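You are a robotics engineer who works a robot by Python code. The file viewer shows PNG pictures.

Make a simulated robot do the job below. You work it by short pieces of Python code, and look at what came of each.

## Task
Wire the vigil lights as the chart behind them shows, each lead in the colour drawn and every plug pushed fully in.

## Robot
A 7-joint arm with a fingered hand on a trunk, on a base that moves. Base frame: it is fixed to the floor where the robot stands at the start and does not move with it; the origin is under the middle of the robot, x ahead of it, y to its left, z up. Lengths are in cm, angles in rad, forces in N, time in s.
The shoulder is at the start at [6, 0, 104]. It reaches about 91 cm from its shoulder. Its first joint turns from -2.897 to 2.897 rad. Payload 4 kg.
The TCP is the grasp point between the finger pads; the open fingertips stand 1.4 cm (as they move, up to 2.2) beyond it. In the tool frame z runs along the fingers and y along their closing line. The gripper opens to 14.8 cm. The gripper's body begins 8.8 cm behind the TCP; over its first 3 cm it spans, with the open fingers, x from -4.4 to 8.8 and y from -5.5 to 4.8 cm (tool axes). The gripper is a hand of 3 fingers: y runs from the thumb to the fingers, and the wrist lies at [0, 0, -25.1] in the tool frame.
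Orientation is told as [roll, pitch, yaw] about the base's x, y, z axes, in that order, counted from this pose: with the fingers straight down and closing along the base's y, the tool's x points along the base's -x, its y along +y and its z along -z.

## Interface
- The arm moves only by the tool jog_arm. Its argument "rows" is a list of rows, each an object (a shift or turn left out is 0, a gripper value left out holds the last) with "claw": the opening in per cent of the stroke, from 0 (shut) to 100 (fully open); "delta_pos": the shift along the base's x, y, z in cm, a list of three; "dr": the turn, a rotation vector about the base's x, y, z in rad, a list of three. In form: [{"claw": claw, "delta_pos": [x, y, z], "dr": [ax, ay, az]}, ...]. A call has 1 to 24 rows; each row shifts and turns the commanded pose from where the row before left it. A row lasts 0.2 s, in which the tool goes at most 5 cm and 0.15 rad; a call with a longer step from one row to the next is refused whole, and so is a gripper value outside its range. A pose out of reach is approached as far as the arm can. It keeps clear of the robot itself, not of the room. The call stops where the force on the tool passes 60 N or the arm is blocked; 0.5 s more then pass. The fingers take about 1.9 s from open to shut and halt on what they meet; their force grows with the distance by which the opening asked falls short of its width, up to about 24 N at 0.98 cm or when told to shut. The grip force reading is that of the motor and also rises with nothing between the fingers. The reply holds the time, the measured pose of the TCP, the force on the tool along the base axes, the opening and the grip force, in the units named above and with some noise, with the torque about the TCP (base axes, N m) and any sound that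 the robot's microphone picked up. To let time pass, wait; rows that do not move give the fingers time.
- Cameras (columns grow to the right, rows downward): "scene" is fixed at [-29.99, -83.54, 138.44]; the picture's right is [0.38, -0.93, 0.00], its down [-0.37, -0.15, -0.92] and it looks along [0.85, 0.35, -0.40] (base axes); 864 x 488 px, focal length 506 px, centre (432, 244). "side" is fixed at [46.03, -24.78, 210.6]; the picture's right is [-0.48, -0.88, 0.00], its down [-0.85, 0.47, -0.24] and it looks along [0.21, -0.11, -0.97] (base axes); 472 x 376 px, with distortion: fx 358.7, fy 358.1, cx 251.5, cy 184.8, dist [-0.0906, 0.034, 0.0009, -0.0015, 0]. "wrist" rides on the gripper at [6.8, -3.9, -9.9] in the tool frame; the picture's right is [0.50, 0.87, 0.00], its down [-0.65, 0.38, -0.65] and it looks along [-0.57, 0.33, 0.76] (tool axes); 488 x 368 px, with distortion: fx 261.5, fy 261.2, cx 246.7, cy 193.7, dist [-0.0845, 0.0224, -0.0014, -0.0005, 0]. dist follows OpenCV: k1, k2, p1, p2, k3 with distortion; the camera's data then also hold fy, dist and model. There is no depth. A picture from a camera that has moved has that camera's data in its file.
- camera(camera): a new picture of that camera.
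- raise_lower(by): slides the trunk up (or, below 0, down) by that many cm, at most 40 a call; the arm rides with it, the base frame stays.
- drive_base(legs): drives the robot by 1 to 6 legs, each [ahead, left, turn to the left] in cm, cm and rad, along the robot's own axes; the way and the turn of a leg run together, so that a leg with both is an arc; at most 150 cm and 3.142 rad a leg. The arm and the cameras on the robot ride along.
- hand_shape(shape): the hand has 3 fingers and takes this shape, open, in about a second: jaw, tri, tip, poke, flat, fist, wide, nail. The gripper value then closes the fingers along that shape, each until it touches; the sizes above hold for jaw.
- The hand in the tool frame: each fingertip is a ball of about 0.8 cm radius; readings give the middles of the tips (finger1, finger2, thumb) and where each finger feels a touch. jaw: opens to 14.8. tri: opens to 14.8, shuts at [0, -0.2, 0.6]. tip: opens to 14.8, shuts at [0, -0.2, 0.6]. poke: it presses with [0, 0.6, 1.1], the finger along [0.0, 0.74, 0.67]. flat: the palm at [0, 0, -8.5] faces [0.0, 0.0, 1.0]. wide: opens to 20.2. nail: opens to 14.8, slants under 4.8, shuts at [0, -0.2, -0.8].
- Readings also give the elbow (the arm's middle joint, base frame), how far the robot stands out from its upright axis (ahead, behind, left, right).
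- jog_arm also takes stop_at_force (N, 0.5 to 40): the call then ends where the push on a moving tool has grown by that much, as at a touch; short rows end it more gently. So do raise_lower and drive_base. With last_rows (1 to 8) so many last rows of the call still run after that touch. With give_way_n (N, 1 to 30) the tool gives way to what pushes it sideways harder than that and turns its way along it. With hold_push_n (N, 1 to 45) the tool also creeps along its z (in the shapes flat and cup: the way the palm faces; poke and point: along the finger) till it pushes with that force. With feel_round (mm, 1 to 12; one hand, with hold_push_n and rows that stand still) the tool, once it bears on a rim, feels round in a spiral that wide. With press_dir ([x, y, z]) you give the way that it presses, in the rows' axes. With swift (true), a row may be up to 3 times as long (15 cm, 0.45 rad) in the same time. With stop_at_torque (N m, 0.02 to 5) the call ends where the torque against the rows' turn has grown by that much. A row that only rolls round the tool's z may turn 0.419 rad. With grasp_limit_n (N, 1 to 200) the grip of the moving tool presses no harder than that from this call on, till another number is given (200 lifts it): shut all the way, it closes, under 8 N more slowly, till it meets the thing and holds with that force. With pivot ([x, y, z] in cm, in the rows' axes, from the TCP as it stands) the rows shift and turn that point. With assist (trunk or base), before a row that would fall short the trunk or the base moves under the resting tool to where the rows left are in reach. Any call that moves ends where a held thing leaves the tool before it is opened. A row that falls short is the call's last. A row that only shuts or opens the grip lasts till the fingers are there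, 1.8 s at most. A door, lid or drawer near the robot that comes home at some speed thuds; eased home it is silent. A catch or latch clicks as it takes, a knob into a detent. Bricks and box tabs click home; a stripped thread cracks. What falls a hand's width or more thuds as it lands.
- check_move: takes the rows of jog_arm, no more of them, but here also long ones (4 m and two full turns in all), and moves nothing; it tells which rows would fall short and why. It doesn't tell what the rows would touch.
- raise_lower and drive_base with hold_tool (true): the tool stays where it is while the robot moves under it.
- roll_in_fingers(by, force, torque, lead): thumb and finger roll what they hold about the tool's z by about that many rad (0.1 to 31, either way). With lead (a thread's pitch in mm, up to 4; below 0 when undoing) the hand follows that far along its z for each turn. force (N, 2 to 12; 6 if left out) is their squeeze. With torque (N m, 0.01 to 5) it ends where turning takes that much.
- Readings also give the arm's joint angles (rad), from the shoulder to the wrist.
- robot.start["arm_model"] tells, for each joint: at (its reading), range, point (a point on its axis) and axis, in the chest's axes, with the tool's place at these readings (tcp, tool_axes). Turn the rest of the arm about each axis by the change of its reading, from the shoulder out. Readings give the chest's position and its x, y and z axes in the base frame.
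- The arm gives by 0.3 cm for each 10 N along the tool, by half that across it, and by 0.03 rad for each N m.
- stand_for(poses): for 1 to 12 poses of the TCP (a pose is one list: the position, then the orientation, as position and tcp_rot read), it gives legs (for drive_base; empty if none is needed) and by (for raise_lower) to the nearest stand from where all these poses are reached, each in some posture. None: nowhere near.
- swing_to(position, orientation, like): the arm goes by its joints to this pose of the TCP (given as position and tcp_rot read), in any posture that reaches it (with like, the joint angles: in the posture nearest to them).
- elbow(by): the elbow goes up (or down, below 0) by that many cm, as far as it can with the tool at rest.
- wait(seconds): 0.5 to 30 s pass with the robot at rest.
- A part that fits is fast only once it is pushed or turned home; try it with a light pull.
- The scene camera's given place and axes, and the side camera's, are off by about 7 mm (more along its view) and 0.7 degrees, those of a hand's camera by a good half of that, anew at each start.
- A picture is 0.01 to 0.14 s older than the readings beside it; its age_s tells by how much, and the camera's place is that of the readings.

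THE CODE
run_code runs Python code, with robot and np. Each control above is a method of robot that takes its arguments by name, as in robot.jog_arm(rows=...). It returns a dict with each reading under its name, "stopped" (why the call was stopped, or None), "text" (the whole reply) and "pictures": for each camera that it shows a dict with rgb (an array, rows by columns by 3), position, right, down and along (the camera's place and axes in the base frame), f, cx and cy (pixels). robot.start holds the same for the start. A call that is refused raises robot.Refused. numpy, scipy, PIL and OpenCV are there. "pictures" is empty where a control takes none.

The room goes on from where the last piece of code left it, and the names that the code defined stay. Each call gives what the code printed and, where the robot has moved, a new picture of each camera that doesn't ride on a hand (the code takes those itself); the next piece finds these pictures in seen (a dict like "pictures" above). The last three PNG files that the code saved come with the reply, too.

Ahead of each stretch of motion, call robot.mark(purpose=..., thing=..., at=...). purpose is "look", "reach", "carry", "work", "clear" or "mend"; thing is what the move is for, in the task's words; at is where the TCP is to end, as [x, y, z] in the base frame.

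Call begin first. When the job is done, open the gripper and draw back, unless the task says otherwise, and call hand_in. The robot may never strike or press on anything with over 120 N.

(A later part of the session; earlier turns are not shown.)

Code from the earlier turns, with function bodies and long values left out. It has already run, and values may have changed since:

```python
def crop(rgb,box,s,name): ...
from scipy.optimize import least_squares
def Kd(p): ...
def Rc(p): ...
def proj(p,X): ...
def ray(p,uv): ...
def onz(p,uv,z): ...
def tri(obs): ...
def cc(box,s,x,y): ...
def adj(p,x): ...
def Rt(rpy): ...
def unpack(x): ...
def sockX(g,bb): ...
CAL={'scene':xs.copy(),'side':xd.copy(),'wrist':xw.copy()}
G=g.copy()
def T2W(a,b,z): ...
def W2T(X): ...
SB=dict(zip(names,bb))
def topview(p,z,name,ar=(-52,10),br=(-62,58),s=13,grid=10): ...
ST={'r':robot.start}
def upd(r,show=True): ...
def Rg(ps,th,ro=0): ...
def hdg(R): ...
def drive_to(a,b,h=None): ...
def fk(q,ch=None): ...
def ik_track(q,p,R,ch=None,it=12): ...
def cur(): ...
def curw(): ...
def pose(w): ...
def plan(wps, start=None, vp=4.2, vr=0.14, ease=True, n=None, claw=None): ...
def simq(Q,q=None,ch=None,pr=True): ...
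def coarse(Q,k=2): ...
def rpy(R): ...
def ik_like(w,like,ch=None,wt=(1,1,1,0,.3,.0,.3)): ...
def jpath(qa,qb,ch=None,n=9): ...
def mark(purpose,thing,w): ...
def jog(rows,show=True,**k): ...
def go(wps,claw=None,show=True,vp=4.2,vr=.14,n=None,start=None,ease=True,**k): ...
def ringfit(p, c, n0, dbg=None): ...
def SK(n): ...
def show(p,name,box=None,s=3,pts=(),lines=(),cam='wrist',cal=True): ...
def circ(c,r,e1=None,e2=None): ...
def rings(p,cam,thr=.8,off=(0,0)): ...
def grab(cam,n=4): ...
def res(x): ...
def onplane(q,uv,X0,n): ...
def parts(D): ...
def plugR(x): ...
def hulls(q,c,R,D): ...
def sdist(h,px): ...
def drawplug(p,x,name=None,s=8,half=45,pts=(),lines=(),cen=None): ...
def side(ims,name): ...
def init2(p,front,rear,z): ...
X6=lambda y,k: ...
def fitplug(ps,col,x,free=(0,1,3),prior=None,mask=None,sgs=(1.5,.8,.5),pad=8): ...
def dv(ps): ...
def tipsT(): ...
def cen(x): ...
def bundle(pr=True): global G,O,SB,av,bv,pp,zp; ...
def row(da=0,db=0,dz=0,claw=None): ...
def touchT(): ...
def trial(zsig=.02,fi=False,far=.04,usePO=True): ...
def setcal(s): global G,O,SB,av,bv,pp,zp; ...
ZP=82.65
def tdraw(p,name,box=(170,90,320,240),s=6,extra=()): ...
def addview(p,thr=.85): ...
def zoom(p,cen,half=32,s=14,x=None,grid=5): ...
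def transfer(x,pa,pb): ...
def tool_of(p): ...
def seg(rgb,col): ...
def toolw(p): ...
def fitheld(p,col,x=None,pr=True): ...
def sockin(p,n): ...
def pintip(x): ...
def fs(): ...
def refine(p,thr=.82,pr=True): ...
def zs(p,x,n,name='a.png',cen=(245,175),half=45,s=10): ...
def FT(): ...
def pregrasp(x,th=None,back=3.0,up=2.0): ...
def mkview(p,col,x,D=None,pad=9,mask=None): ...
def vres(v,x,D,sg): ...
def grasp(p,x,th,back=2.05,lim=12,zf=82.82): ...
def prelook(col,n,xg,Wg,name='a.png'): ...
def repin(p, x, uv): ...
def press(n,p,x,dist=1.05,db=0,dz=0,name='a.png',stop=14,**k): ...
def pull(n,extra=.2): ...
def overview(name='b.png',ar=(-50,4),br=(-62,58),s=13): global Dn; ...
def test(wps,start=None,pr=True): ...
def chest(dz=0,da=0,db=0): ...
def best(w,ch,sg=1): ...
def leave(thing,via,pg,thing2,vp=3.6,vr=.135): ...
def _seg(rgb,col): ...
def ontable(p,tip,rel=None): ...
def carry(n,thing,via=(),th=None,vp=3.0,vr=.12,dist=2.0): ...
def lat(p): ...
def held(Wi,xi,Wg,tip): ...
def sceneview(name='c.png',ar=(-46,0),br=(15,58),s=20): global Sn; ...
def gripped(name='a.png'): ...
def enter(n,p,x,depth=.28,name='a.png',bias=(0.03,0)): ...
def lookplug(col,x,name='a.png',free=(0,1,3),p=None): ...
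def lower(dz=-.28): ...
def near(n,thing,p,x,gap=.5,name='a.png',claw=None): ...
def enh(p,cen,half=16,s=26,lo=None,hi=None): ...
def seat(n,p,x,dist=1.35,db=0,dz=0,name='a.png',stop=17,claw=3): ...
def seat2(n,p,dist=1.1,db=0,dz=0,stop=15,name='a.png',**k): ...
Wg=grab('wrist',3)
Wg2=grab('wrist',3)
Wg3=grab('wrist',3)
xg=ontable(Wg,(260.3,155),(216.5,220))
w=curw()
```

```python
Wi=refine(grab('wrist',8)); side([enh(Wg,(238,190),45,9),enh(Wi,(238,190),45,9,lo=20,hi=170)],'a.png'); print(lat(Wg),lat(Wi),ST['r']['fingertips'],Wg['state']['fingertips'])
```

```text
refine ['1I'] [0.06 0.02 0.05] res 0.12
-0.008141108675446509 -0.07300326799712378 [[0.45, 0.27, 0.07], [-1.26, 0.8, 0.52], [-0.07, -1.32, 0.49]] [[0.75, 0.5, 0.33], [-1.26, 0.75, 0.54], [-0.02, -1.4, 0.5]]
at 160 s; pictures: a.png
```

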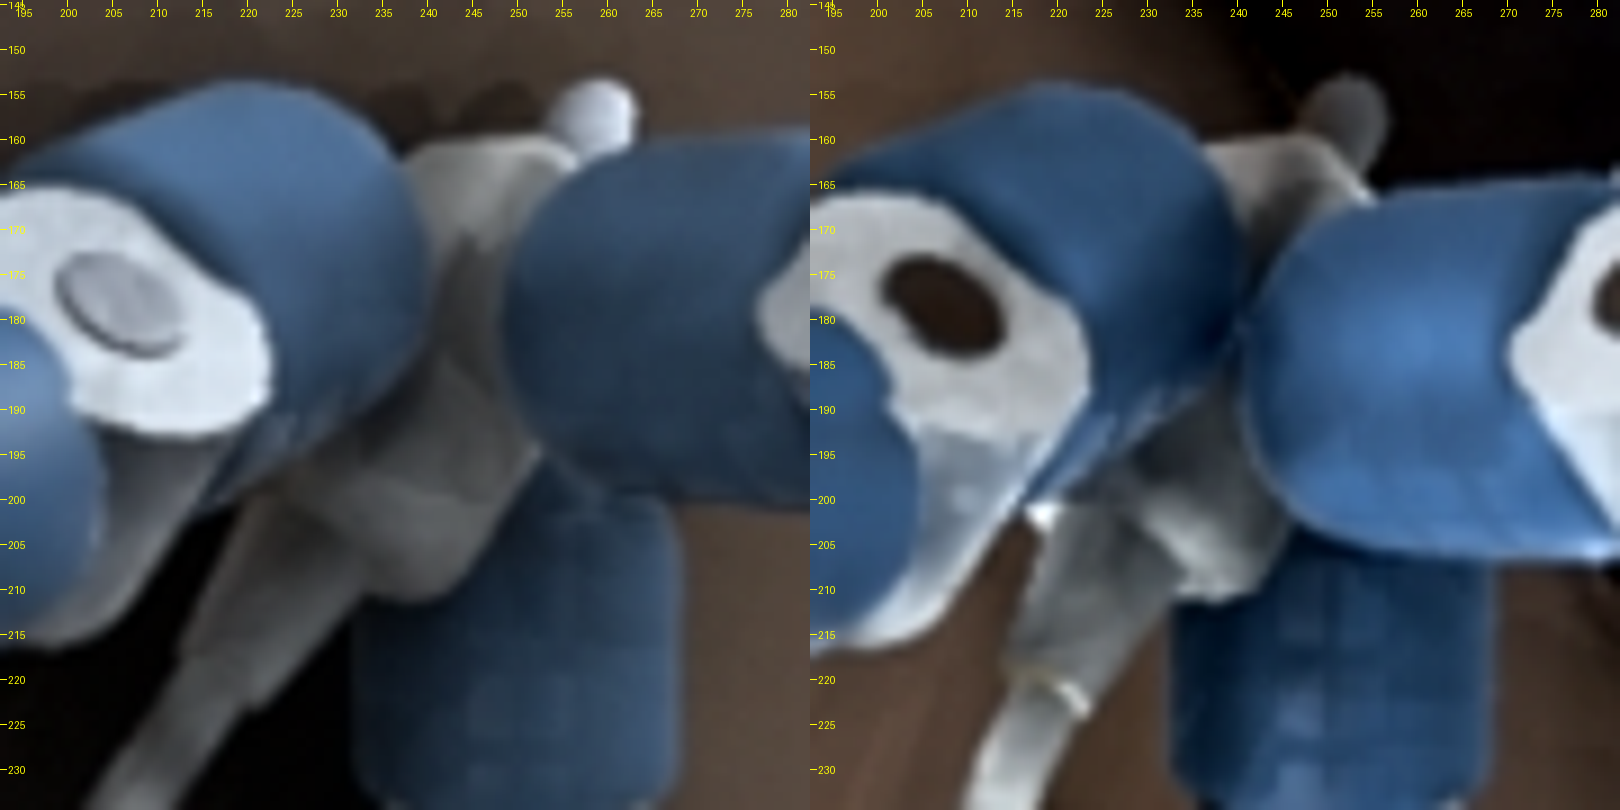

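```python
def relend(x): return T2W(*x[:3])+plugR(x)@[-3.62,0,0]
def refit(p,x,tip,rel,dl=0,sg=(.15,.04,.12,3,12)):
    q=adj(p,CAL['wrist']); w=toolw(p); x=np.array(x,float); R0=plugR(x); f0=T2W(*x[:3]); s0=(f0-T2W(*w[:3]))@R0[:,0]; c0=f0-s0*R0[:,0]
    def mk(v):
        y=x.copy(); y[3]+=v[3]; y[4]+=v[4]; y[:3]=W2T(c0+R0@[v[0],v[1]+dl,v[2]]+s0*plugR(y)[:,0]); return y
    def f(v):
        y=mk(v); return np.r_[(proj(q,T2W(*pintip(y)))[0]-tip)/.4,(proj(q,relend(y))[0]-rel)/.8,v/np.array(sg)]
    s=least_squares(f,np.zeros(5),x_scale=sg); y=mk(s.x); C=np.linalg.inv(s.jac.T@s.jac)
    J=np.array([(pintip(mk(s.x+1e-3*e))-pintip(y))/1e-3 for e in np.eye(5)]).T
    print('change slide/lat/up/yaw/pitch',s.x.round(2),'pose',y.round(2),'pin',pintip(y).round(2),'+-',np.sqrt(np.diag(J@C@J.T)).round(2),'from pinch',(pintip(y)-w[:3]).round(2),'res',s.fun[:4].round(1)); return y
xi0=transfer(xg,Wg,Wi); print(proj(adj(Wi,CAL['wrist']),relend(xi0)))
xi=refit(Wi,xi0,(253.6,154.7),(219,221.5),dl=-.05)
x_=refit(Wi,xi0,(253.6,154.7),(219,221.5),dl=-.05,sg=(.15,.04,.12,6,12))
zs(Wi,xi,'1I','a.png',(245,180),50,9)
```

```text
[[217.62  218.336]]
change slide/lat/up/yaw/pitch [-0.09  0.02 -0.11  3.42 -5.49] pose [-3.56 45.95 86.27  4.78 -5.19 -0.53] pin [-2.56 46.04 86.18] +- [0.04 0.04 0.06] from pinch [ 2.65  0.25 -0.51] res [ 0.1  0.2  0.3 -0.2]
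change slide/lat/up/yaw/pitch [-0.09  0.01 -0.12  3.64 -5.32] pose [-3.56 45.96 86.28  5.   -5.02 -0.53] pin [-2.57 46.04 86.19] +- [0.04 0.04 0.06] from pinch [ 2.64  0.26 -0.51] res [0.1 0.1 0.3 0. ]
at 160 s; pictures: a.png
```

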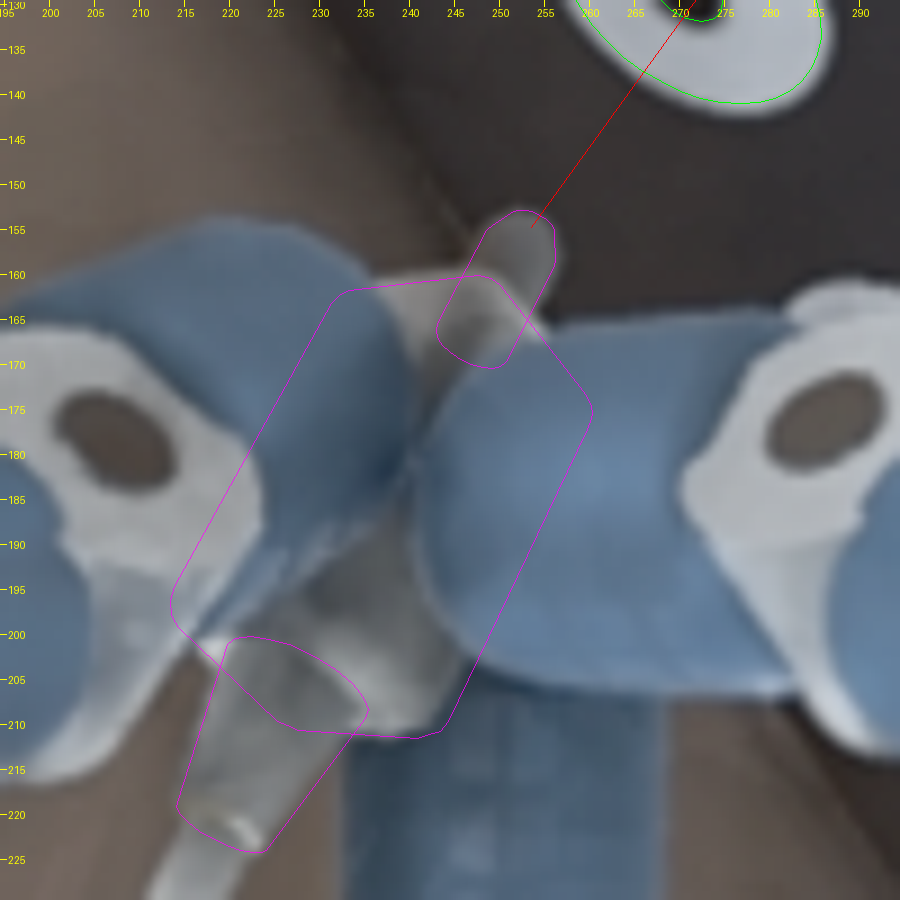

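```python
def near2(n,thing,p,x,gap=.5,name='a.png',fy=.7,fp=.85,claw=None,**k):
    wc=toolw(p); w=curw(); dps=-fy*x[3]; dth=-fp*x[4]
    w2=wc+[0,0,0,dps,dth,0]; y=transfer(x,pose(wc),pose(w2)); d=np.array([-gap,SB[n],G[3]])-pintip(y); print('shift',d.round(2),'turn',round(dps,1),round(dth,1))
    tgt=w+np.r_[d,dps,dth,0]; mark('work',thing,(-2.0,tgt[1],tgt[2],tgt[3],tgt[4])); ST['psi']=w[3]
    mid=w+np.r_[d[0]*.5,d[1]*.85,d[2]*.85,dps*.85,dth*.85,0]
    rows,Q=plan([mid,tgt],n=4,claw=claw); jog(rows+[row()]+([row(),row()] if claw is not None else []),**k); fs()
    p2=refine(grab('wrist',4),.8); x2=transfer(x,p,p2); print('plug',x2.round(2),'pin',pintip(x2).round(2),'socket',round(SB[n],2),round(G[3],2),'pin px',proj(adj(p2,CAL['wrist']),T2W(*pintip(x2)))[0].round(1),'rel px',proj(adj(p2,CAL['wrist']),relend(x2))[0].round(1))
    side([zoom(p,(243,182),45,9,x),zs(p2,x2,n,None,(243,182),45,9)],name); return p2,x2
Wn,xn=near2('1I','white lead into 1 IN',Wi,xi)
```

```text
shift [ 2.02  0.09 -0.44] turn -3.3 4.4
t 160.7 stop None | pinch [-3.16 45.96 86.18] psi -3.1 th 59.0 roll -0.2 | F(abz) [-0.3 -0.3 -0.1] w 1.49 gf 7.4 q [ 0.14  0.99  0.65  1.58  0.83 -0.71  0.  ]
   touch [None, [-0.95, 0.37, 0.57], [-0.21, -0.78, 0.48]]
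   joints allow a turn about the tool's z of [4.014, -6.283]
   t 160.7 w 1.49 gf 7.4 r [0.6  1.47 1.32] z [0.07 0.46 0.49] tipz [87.55 86.4  86.2 ] touch [None, [-3.21, 45.17, 86.23], [-3.18, 46.53, 86.33]] mF None
refine ['1I', '2I'] [-0.04 -0.11 -0.04] res 0.38
plug [-1.54 46.03 85.9   1.46 -1.   -0.57] pin [-0.54 46.06 85.88] socket 45.98 85.95 pin px [253.7 154.8] rel px [219.2 221.4]
at 161 s; pictures: scene, side, a.png
```

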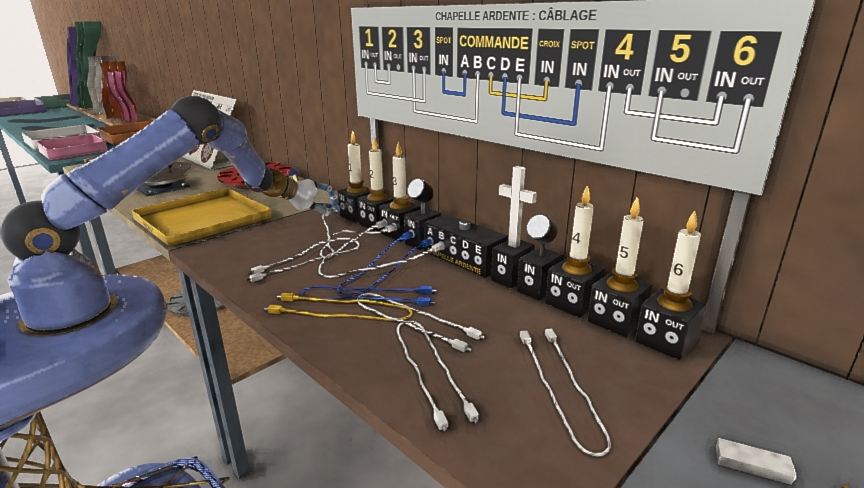

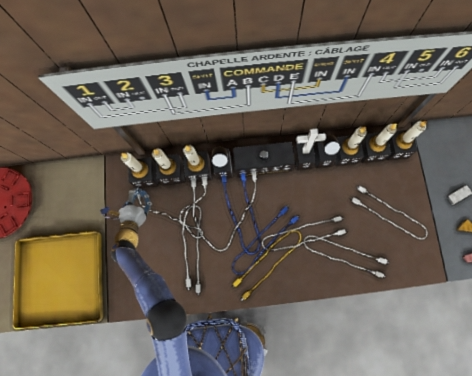

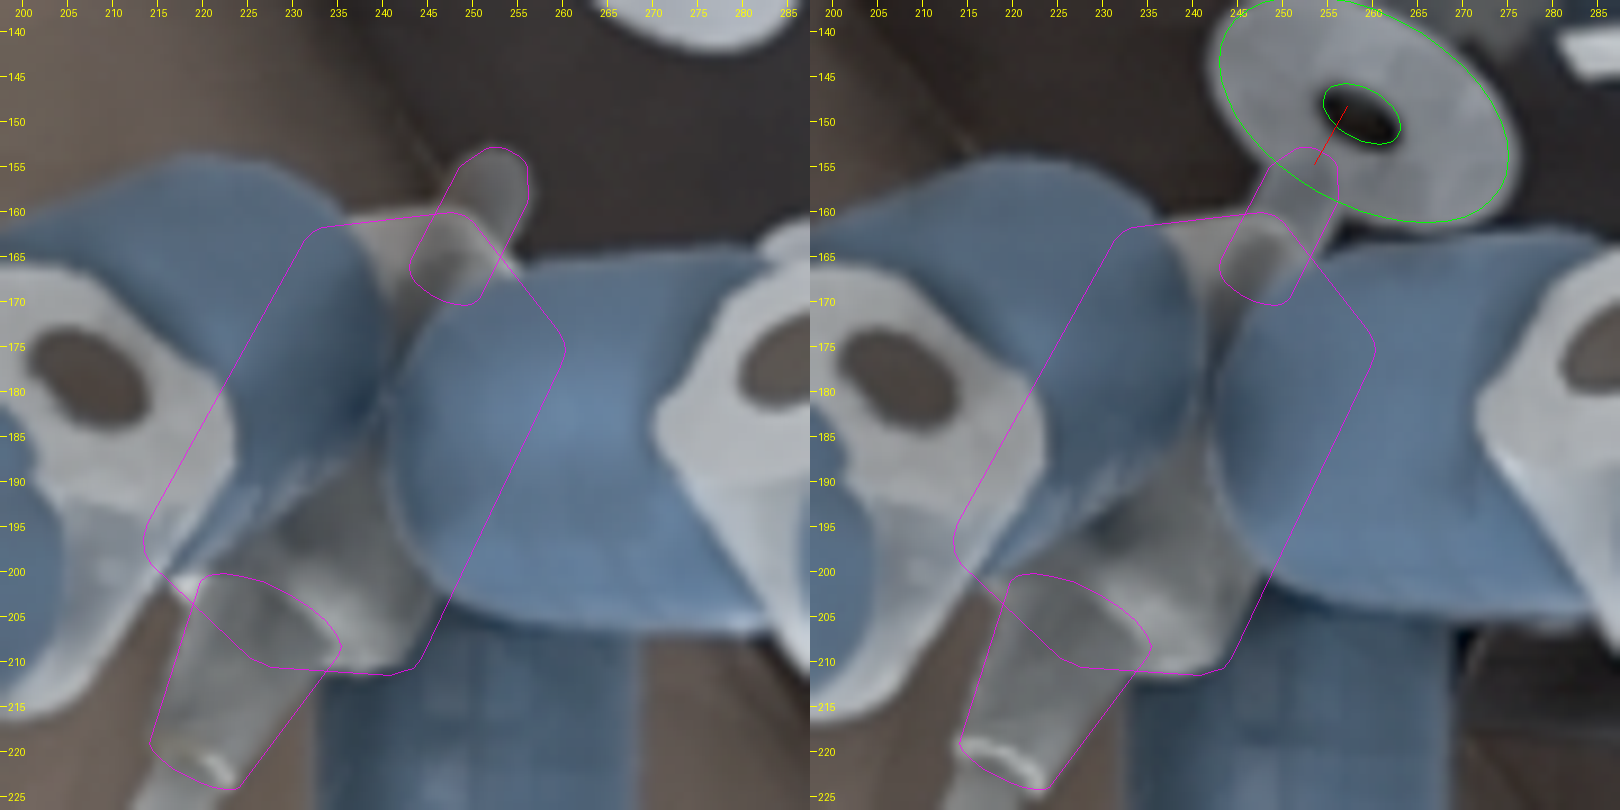

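```python
We,xe=enter('1I',Wn,xn,bias=(0.02,0.04)); side([enh(Wn,(253,156),18,22),enh(We,(253,156),18,22)],'b.png')
```

```text
shift [ 0.54 -0.06  0.11]
t 163.0 stop None | pinch [-2.4  45.95 86.32] psi -3.0 th 59.1 roll -0.2 | F(abz) [-3.   0.5  0.6] w 1.46 gf 16.2 q [ 0.14  1.    0.64  1.55  0.85 -0.7  -0.02]
   mean force [-3.14, 1.45, 0.81]
   touch [[-0.25, 0.01, 0.72], [-0.94, 0.47, 0.48], [-0.22, -0.91, 0.42]]
   joints allow a turn about the tool's z of [4.189, -6.283]
   t 163.0 w 1.46 gf 16.2 r [0.17 1.45 1.32] z [-0.21  0.49  0.49] tipz [87.47 86.38 86.34] touch [[-2.06, 45.8, 86.66], [-2.5, 45.08, 86.47], [-2.5, 46.64, 86.44]] mF [-3.14, 1.45, 0.81]
F [-3.5  0.1  0.8]
refine ['2I'] [ 0.06  0.04 -0.01] res 0.12
pin [ 0.16 46.05 86.02]
at 163 s; pictures: scene, side, a.png, b.png
```

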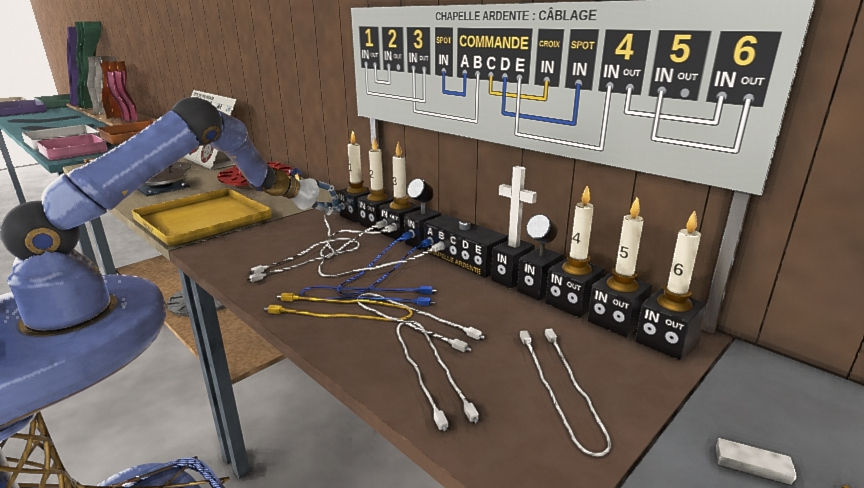

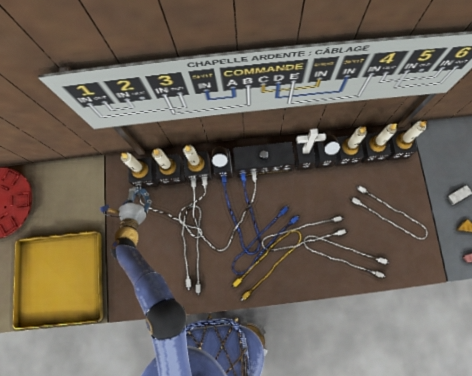

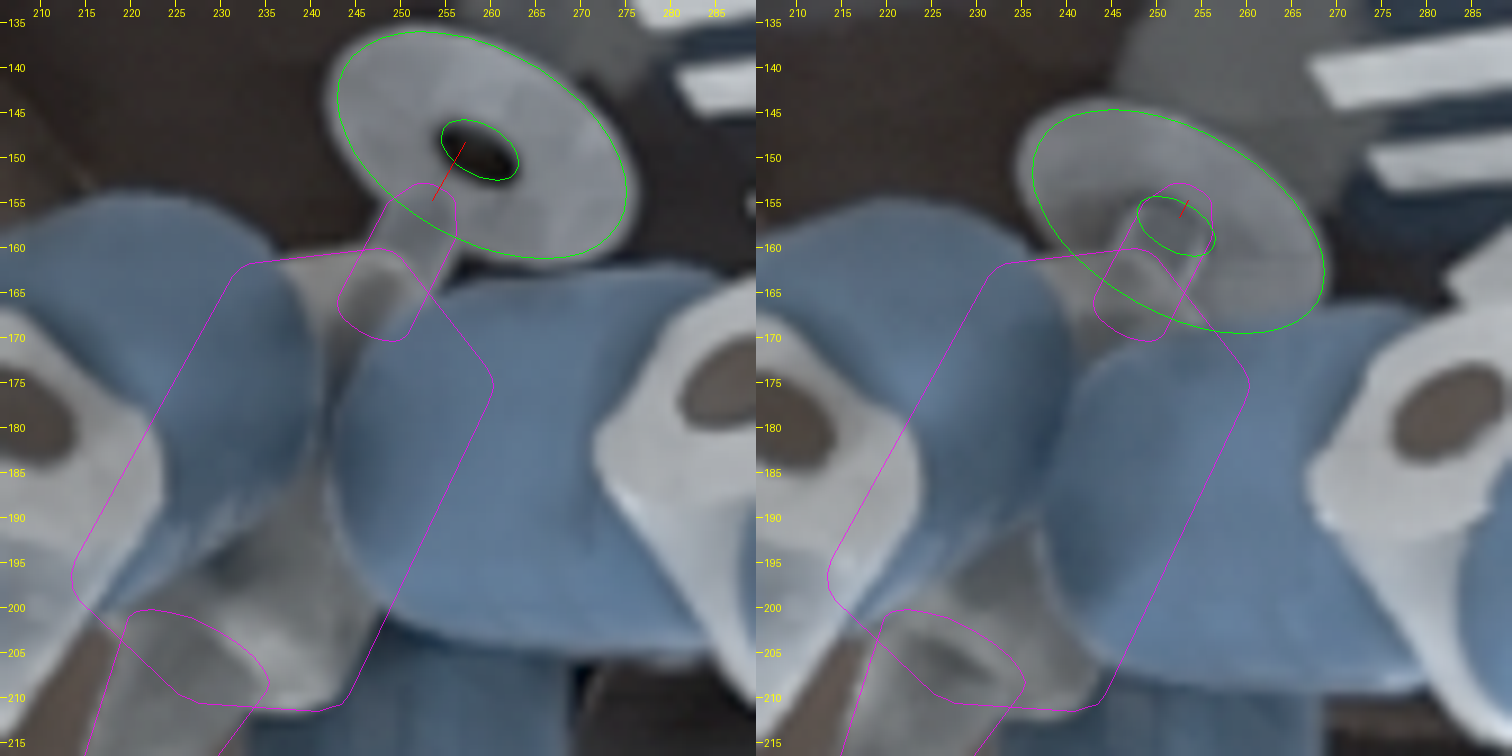

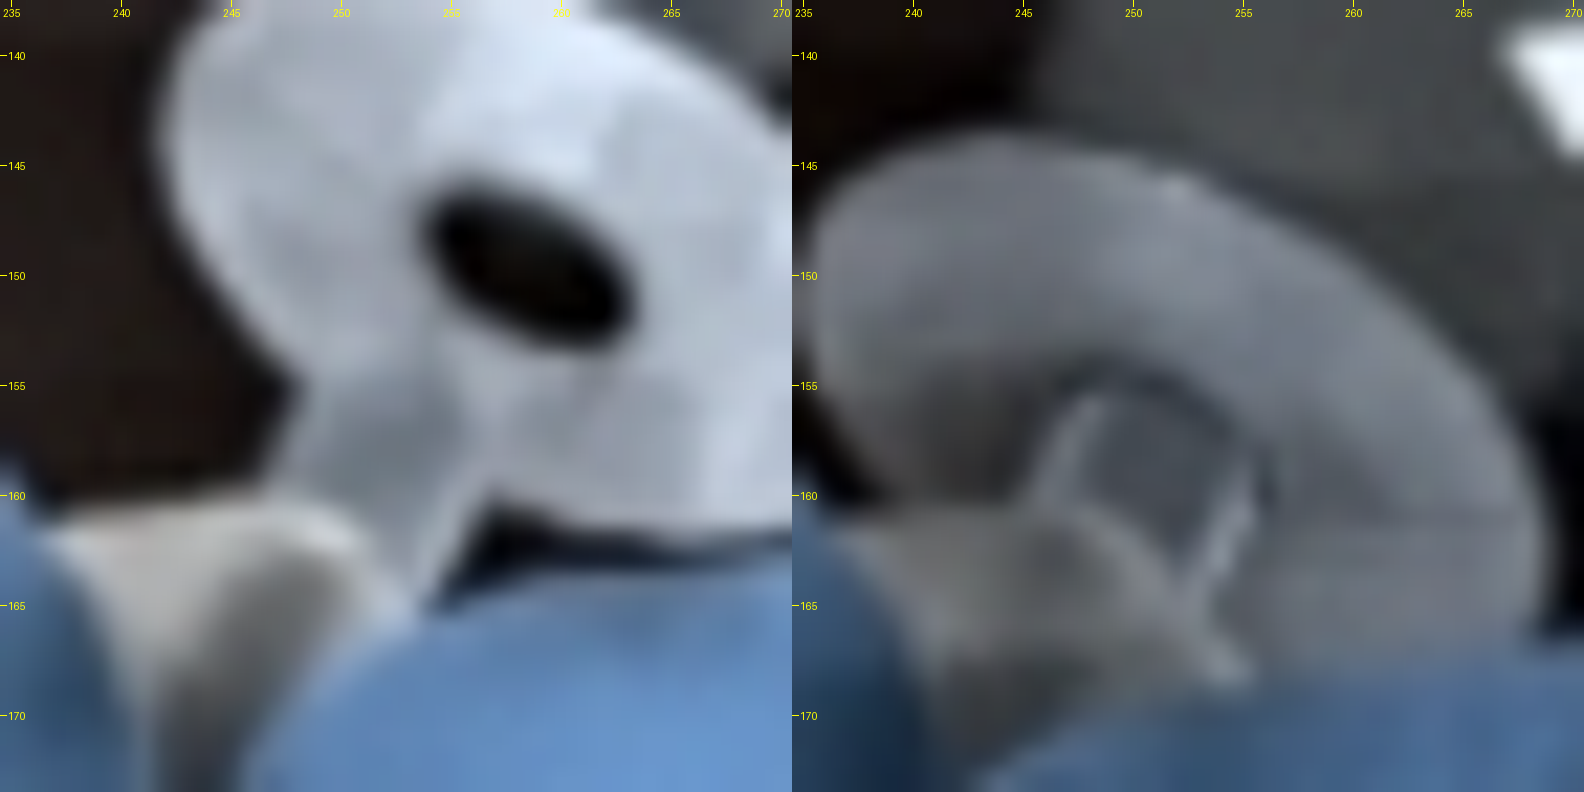

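```python
Ws=seat2('1I',We,1.4,0,-.05,stop=16,grasp_limit_n=18)
```

```text
t 166.1 stop None | pinch [-1.61 45.91 86.41] psi -3.1 th 58.8 roll -0.1 | F(abz) [-14.5  -1.2   2.1] w 1.46 gf 18.2 q [ 0.13  1.01  0.63  1.5   0.89 -0.67 -0.06]
   mean force [-14.24, 4.83, 1.45]
   touch [[-0.15, -0.4, 0.61], [-1.01, 0.31, 0.5], [-0.21, -0.89, 0.44]]
   joints allow a turn about the tool's z of [4.189, -6.283]
   heard snap
   t 166.1 w 1.46 gf 18.2 r [0.06 1.4  1.32] z [-0.19  0.48  0.49] tipz [87.45 86.41 86.43] touch [[-1.41, 46.17, 86.7], [-1.76, 45.14, 86.43], [-1.69, 46.58, 86.53]] mF [-14.24, 4.83, 1.45]
F [-15.   -1.1   1.4] heard snap
refine ['2I', '2O'] [-0.01  0.03  0.05] res 1.33
t 168.2 stop None | pinch [-1.8  45.88 86.34] psi -3.0 th 59.1 roll -0.1 | F(abz) [3.3 1.  0.1] w 1.48 gf 18.5 q [ 0.13  1.01  0.63  1.52  0.86 -0.68 -0.04]
   mean force [3.72, -0.53, 0.55]
   touch [[-0.22, -0.25, 0.6], [-1.0, 0.37, 0.51], [-0.19, -0.91, 0.42]]
   joints allow a turn about the tool's z of [4.189, -6.283]
pull F [3.6 1.  0.6] None
at 168 s; pictures: scene, side, a.png
```

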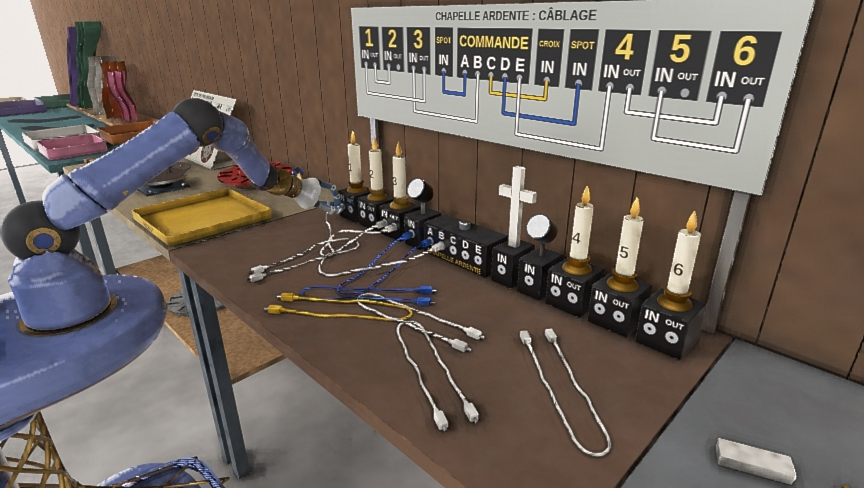

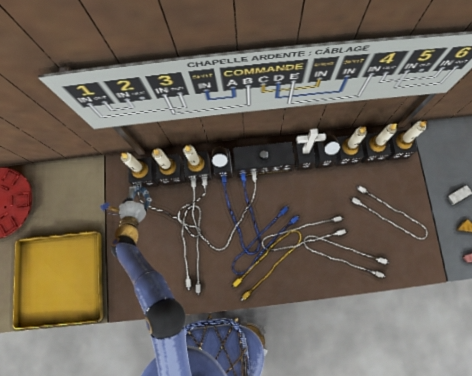

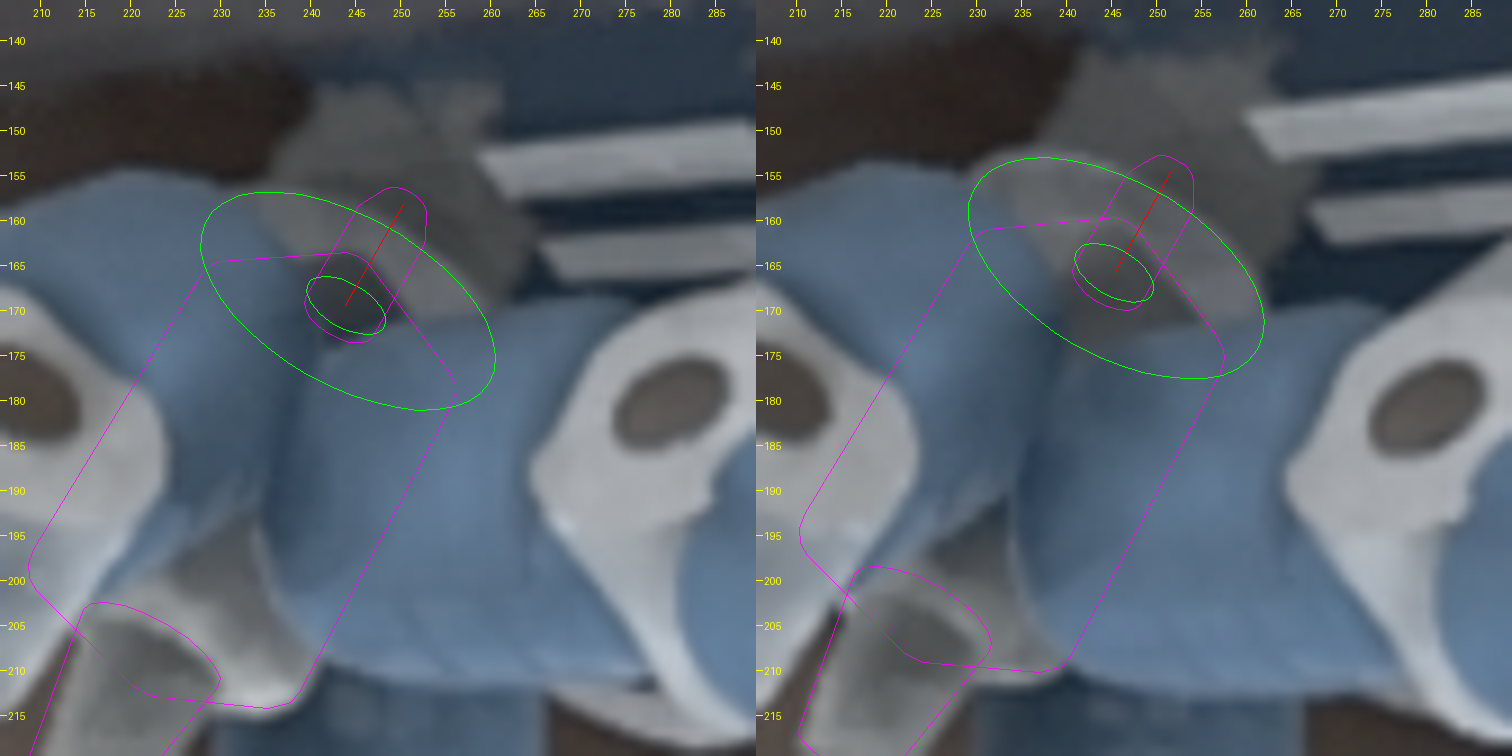

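```python
_=overview('b.png',ar=(-48,2),br=(5,55),s=22); _=sceneview('c.png',ar=(-48,2),br=(5,55),s=22)
```

```text
at 168 s; pictures: b.png, c.png
```

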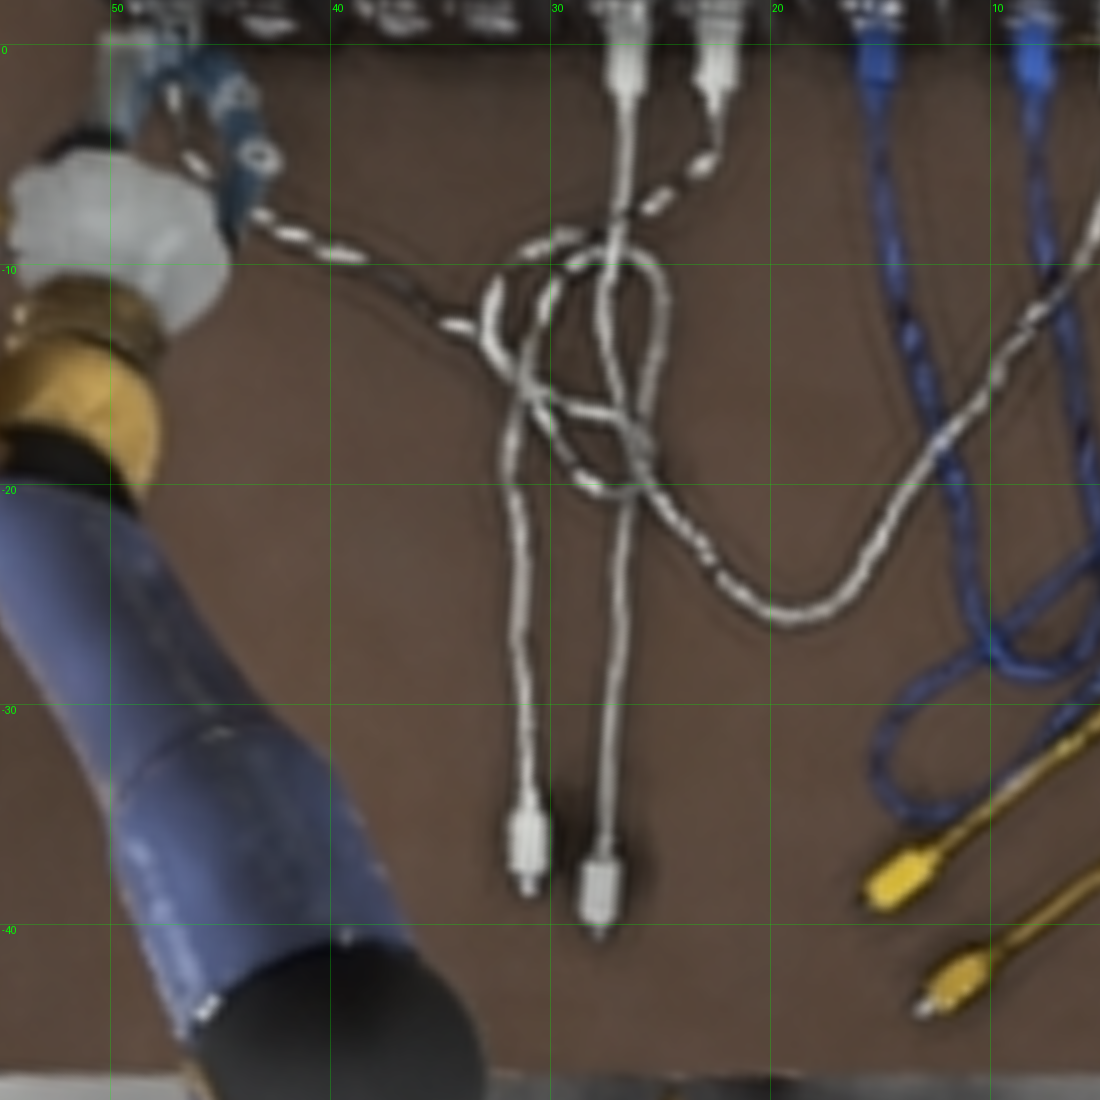

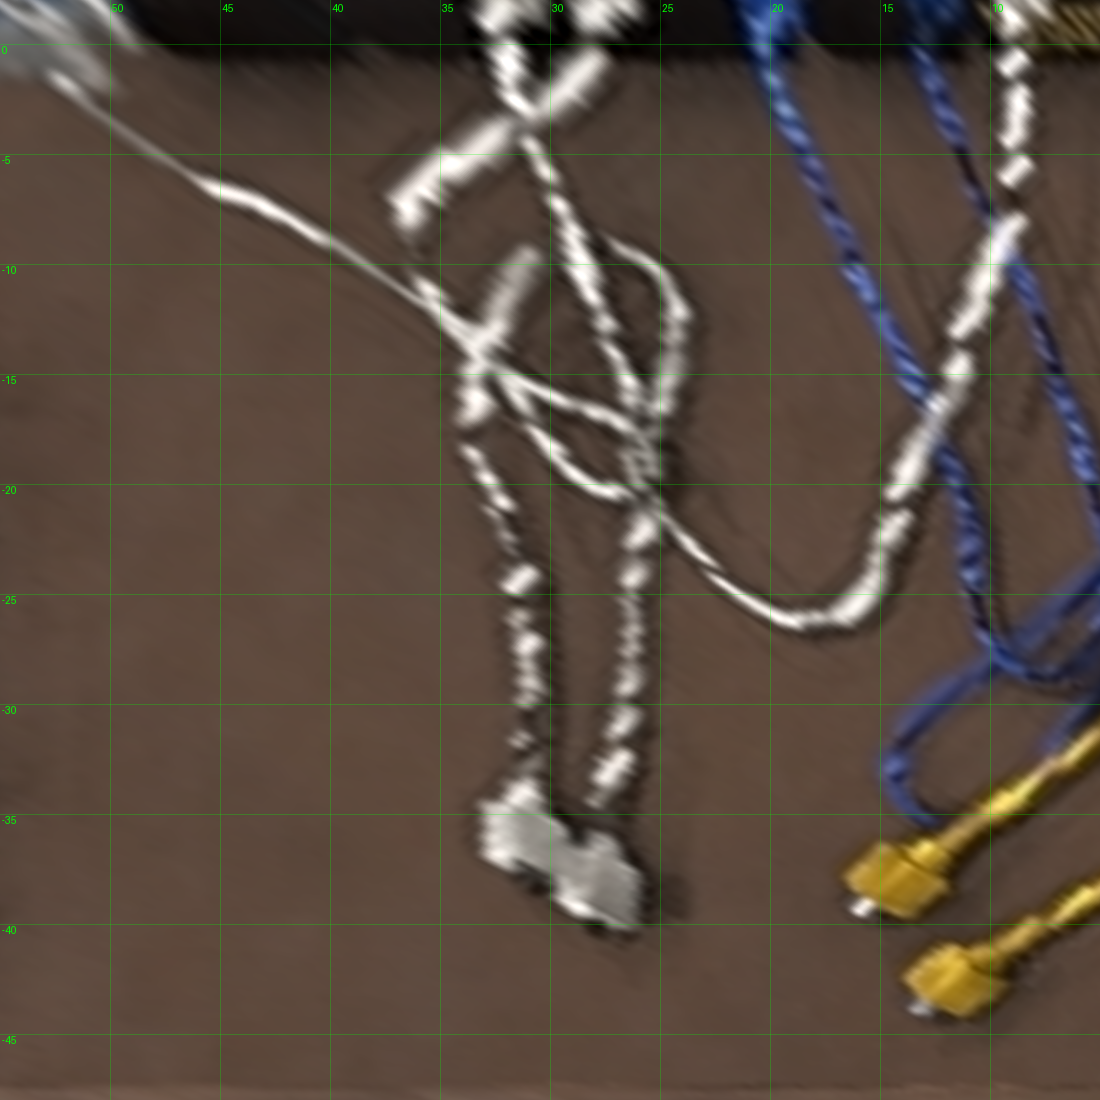

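```python
ps=181; xp=np.array([*(np.array([-36.3,31.05])+1.3*dv(ps)),ZP,ps,0,0]); pg=pregrasp(xp,54,back=2.5); print(np.round(pg,1))
via=[(-12,43,91.5,22,55),(-28,36,91,105,53)]
Q=test(via+[pg])
gp=xp[:2]-2.05*dv(ps)
Q=test(via+[pg,(*gp,82.8,ps,54),(gp[0]+.3,gp[1]+.8,86,ps-7,54),(-29,39,88.5,100,54),(-13,43,88.5,15,54),(-5.2,42,86.4,0,54),(-2,42,86.4,0,54)],pr=False)
```

```text
[-33.1  31.1  84.9 181.   54. ]
0 [-1.8 45.9 86.3 -3.  59.1 -0.1] [ 0.13  1.01  0.63  1.52  0.86 -0.68 -0.03] 0.000 elb [-44.  30. 119.]
3 [-9.9 43.7 91.  15.7 55.6 -0. ] [ 0.47  0.76  0.78  1.9   0.54 -0.38  0.06] 0.000 elb [-51.  23. 127.]
6 [-16.4  41.4  91.5  38.7  54.3   0. ] [ 0.91  0.86  1.08  2.    0.12 -0.03 -0.03] 0.000 elb [-55.  13. 125.]
9 [-21.5  39.4  91.4  61.8  53.5   0. ] [ 1.1   1.03  1.22  1.9  -0.07  0.44 -0.25] 0.000 elb [-57.   7. 120.]
12 [-25.5  37.5  91.2  84.9  53.1   0. ] [ 1.09  1.15  1.26  1.7  -0.16  0.92 -0.47] 0.000 elb [-56.   6. 116.]
15 [-28.3  35.8  91.  107.9  53.    0. ] [ 0.97  1.24  1.26  1.45 -0.24  1.36 -0.68] 0.000 elb [-53.   8. 114.]
18 [-30.5  34.2  89.9 131.   53.1   0. ] [ 0.8   1.31  1.24  1.22 -0.35  1.73 -0.91] 0.000 elb [-48.  11. 111.]
21 [-32.2  32.7  87.9 154.1  53.4   0. ] [ 0.63  1.37  1.21  1.07 -0.52  1.99 -1.19] 0.000 elb [-45.  15. 109.]
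22 [-32.6  32.2  87.1 161.8  53.5   0. ] [ 0.57  1.36  1.14  1.04 -0.54  2.01 -1.32] 0.044 elb [-44.  17. 109.]
23 [-32.9  31.8  86.2 169.5  53.7   0. ] [ 0.49  1.32  1.02  1.02 -0.54  2.01 -1.48] 0.070 elb [-43.  19. 110.]
24 [-33.1  31.3  85.3 177.2  53.9   0. ] [ 0.41  1.29  0.89  1.01 -0.55  2.01 -1.64] 0.073 elb [-43.  22. 111.]
25 [-33.1  31.1  84.9 181.   54.    0. ] [ 0.37  1.27  0.8   1.01 -0.53  2.01 -1.73] 0.056 elb [-42.  23. 111.]
25 rows; every row is in reach

49 rows; every row is in reach
at 168 s; pictures: scene, side
```

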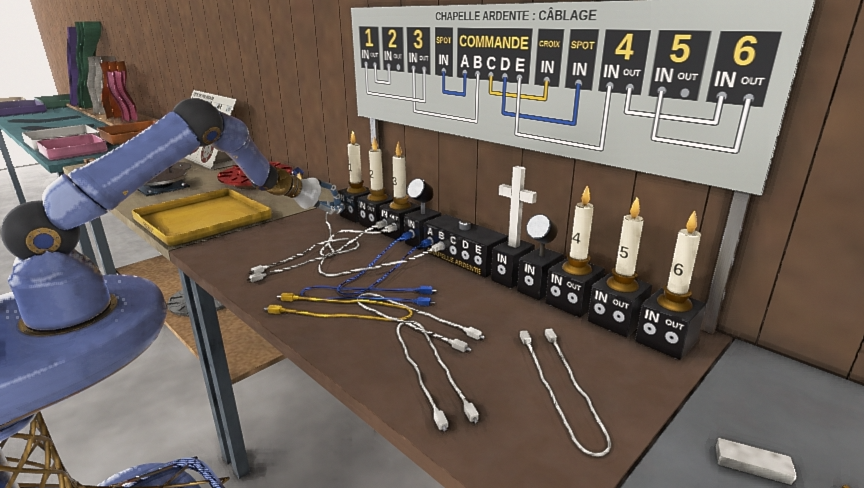

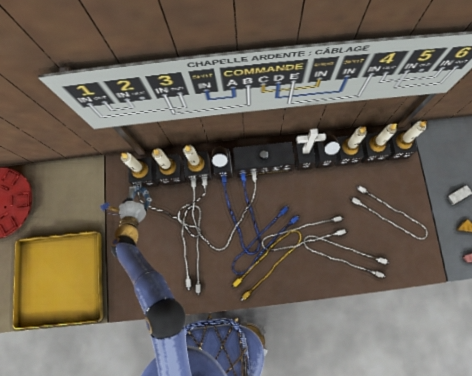

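```python
def leave(thing,via,pg,thing2,vp=3.6,vr=.135,claw=22):
    w=curw(); ST['psi']=w[3]; w1=w+[-2.2,0,1.1,0,0,0]
    mark('clear',thing,w1); r=jog([row(claw=16)],False)
    mark('reach',thing2,pg)
    rows,Q=plan(list(via)+[pg],start=w1,claw=claw,vp=vp,vr=vr); rows=[row(-.6,0,.2),row(-1.6,0,.9)]+rows+[row()]
    while len(rows)>24:
        r=jog(rows[:20],False); rows=rows[20:]
        if r['stopped']: return upd(r)
    r=jog(rows); ST['psi']=pg[3]; return r
leave('white lead into 1 IN',via,pg,'white lead, plug for 1 OUT',claw=19); Wp,xp=lookplug('white',xp)
```

```text
t 176.0 stop None | pinch [-33.35  31.24  85.04] psi -179.3 th 54.0 roll -0.1 | F(abz) [-0.6 -0.5  0.5] w 2.74 gf 0.1 q [ 0.31  1.22  0.64  1.01 -0.42  2.01 -1.81]
   joints allow a turn about the tool's z of [5.411, -1.222]
plug [-37.71  30.88  82.65 183.58   0.     0.  ] rms 0.11 tool(cam) [ -33.22   31.13   85.04 -179.27   54.06   -0.17] read [ -33.35   31.24   85.04 -179.35   54.04   -0.15]
model pin px [254.7 127. ] relief end px [219.5 177.9]
at 176 s; pictures: scene, side, a.png
```

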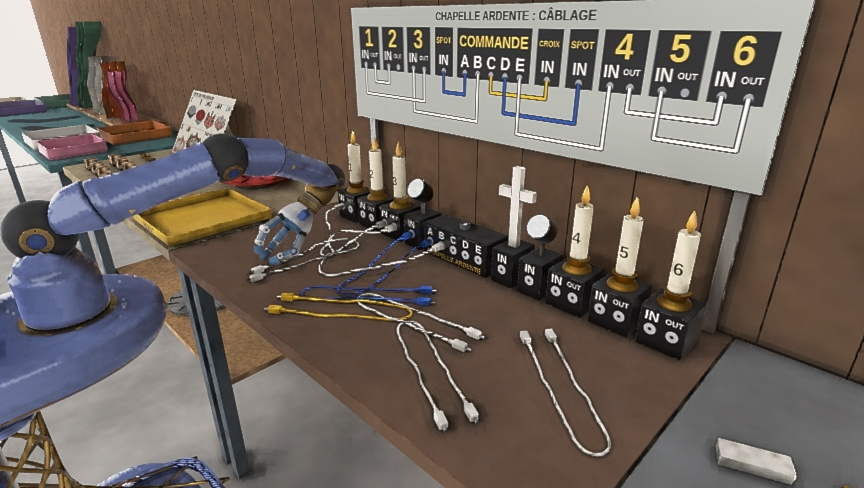

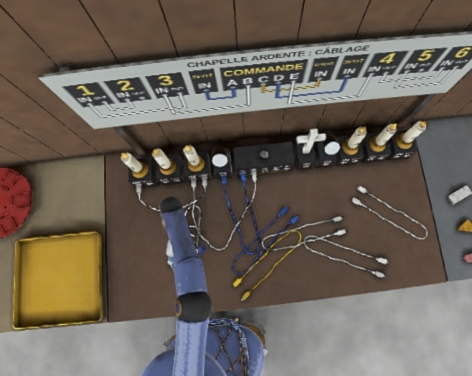

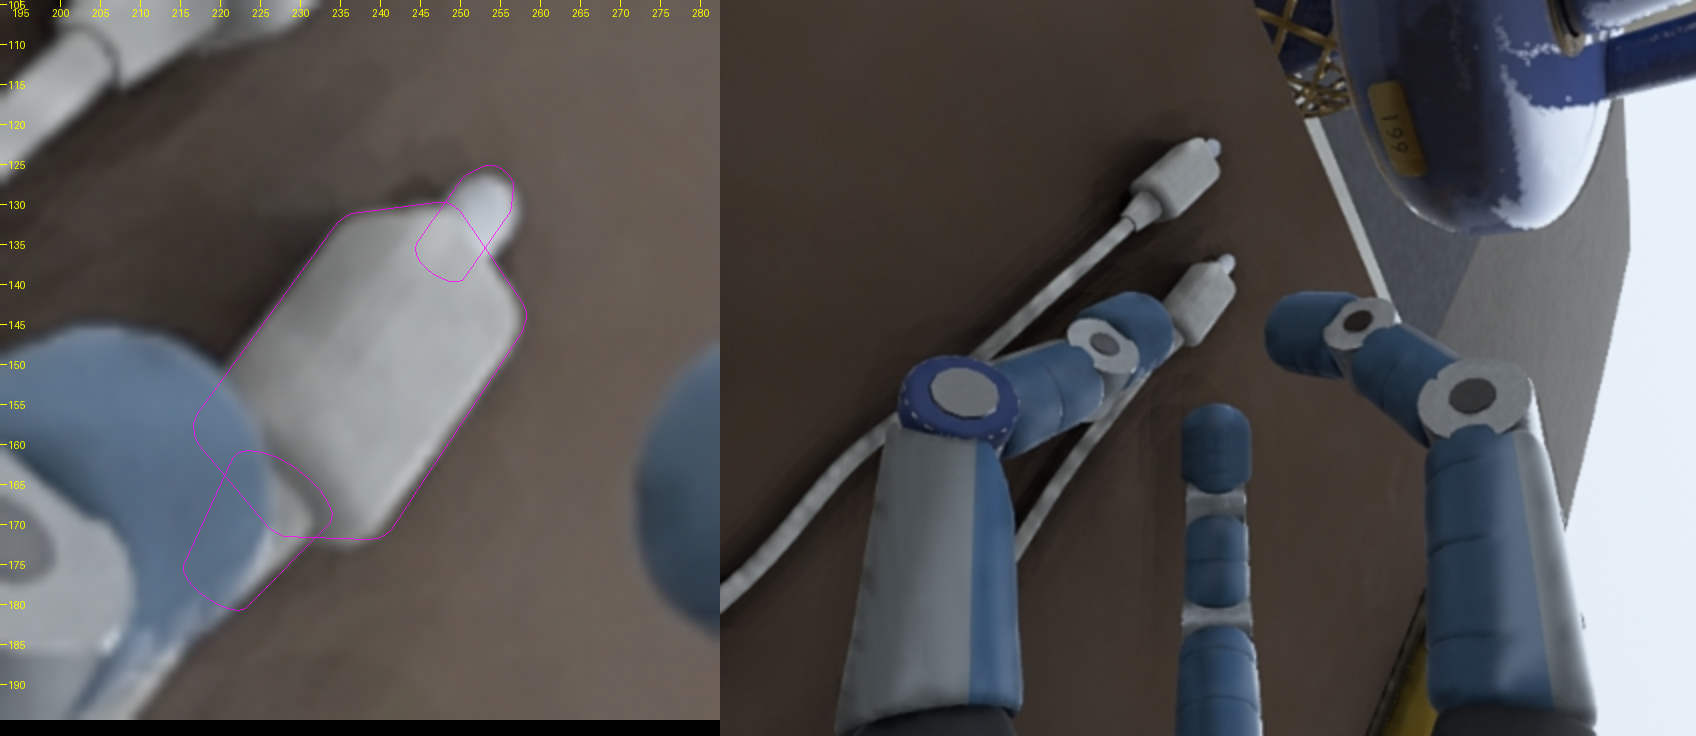

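```python
xp[3]=182.5
grasp(Wp,xp,54,back=2.12,zf=82.84); Wg=gripped()
```

```text
t 178.3 stop None | pinch [-35.59  30.98  82.74] psi -177.3 th 54.1 roll -0.0 | F(abz) [-0.3 -0.7  3.8] w 1.56 gf 11.2 q [ 0.34  1.2   0.64  1.16 -0.44  1.91 -1.8 ]
   mean force [0.38, -0.65, 3.13]
   touch [[0.21, 0.35, 1.0], [-0.85, 0.46, 0.53], [-0.36, -0.86, 0.53]]
   joints allow a turn about the tool's z of [5.585, -1.396]
   t 178.3 w 1.56 gf 11.2 r [0.73 1.5  1.26] z [0.07 0.47 0.44] tipz [84.19 82.9  82.84] touch [[-36.53, 31.14, 83.34], [-35.67, 31.8, 82.92], [-35.47, 30.42, 82.73]] mF [0.38, -0.65, 3.13]
[ 0.6 -0.5  3.1]
model pin px [265.6 151.7] relief end px [223.1 212.8]
at 178 s; pictures: scene, side, a.png
```

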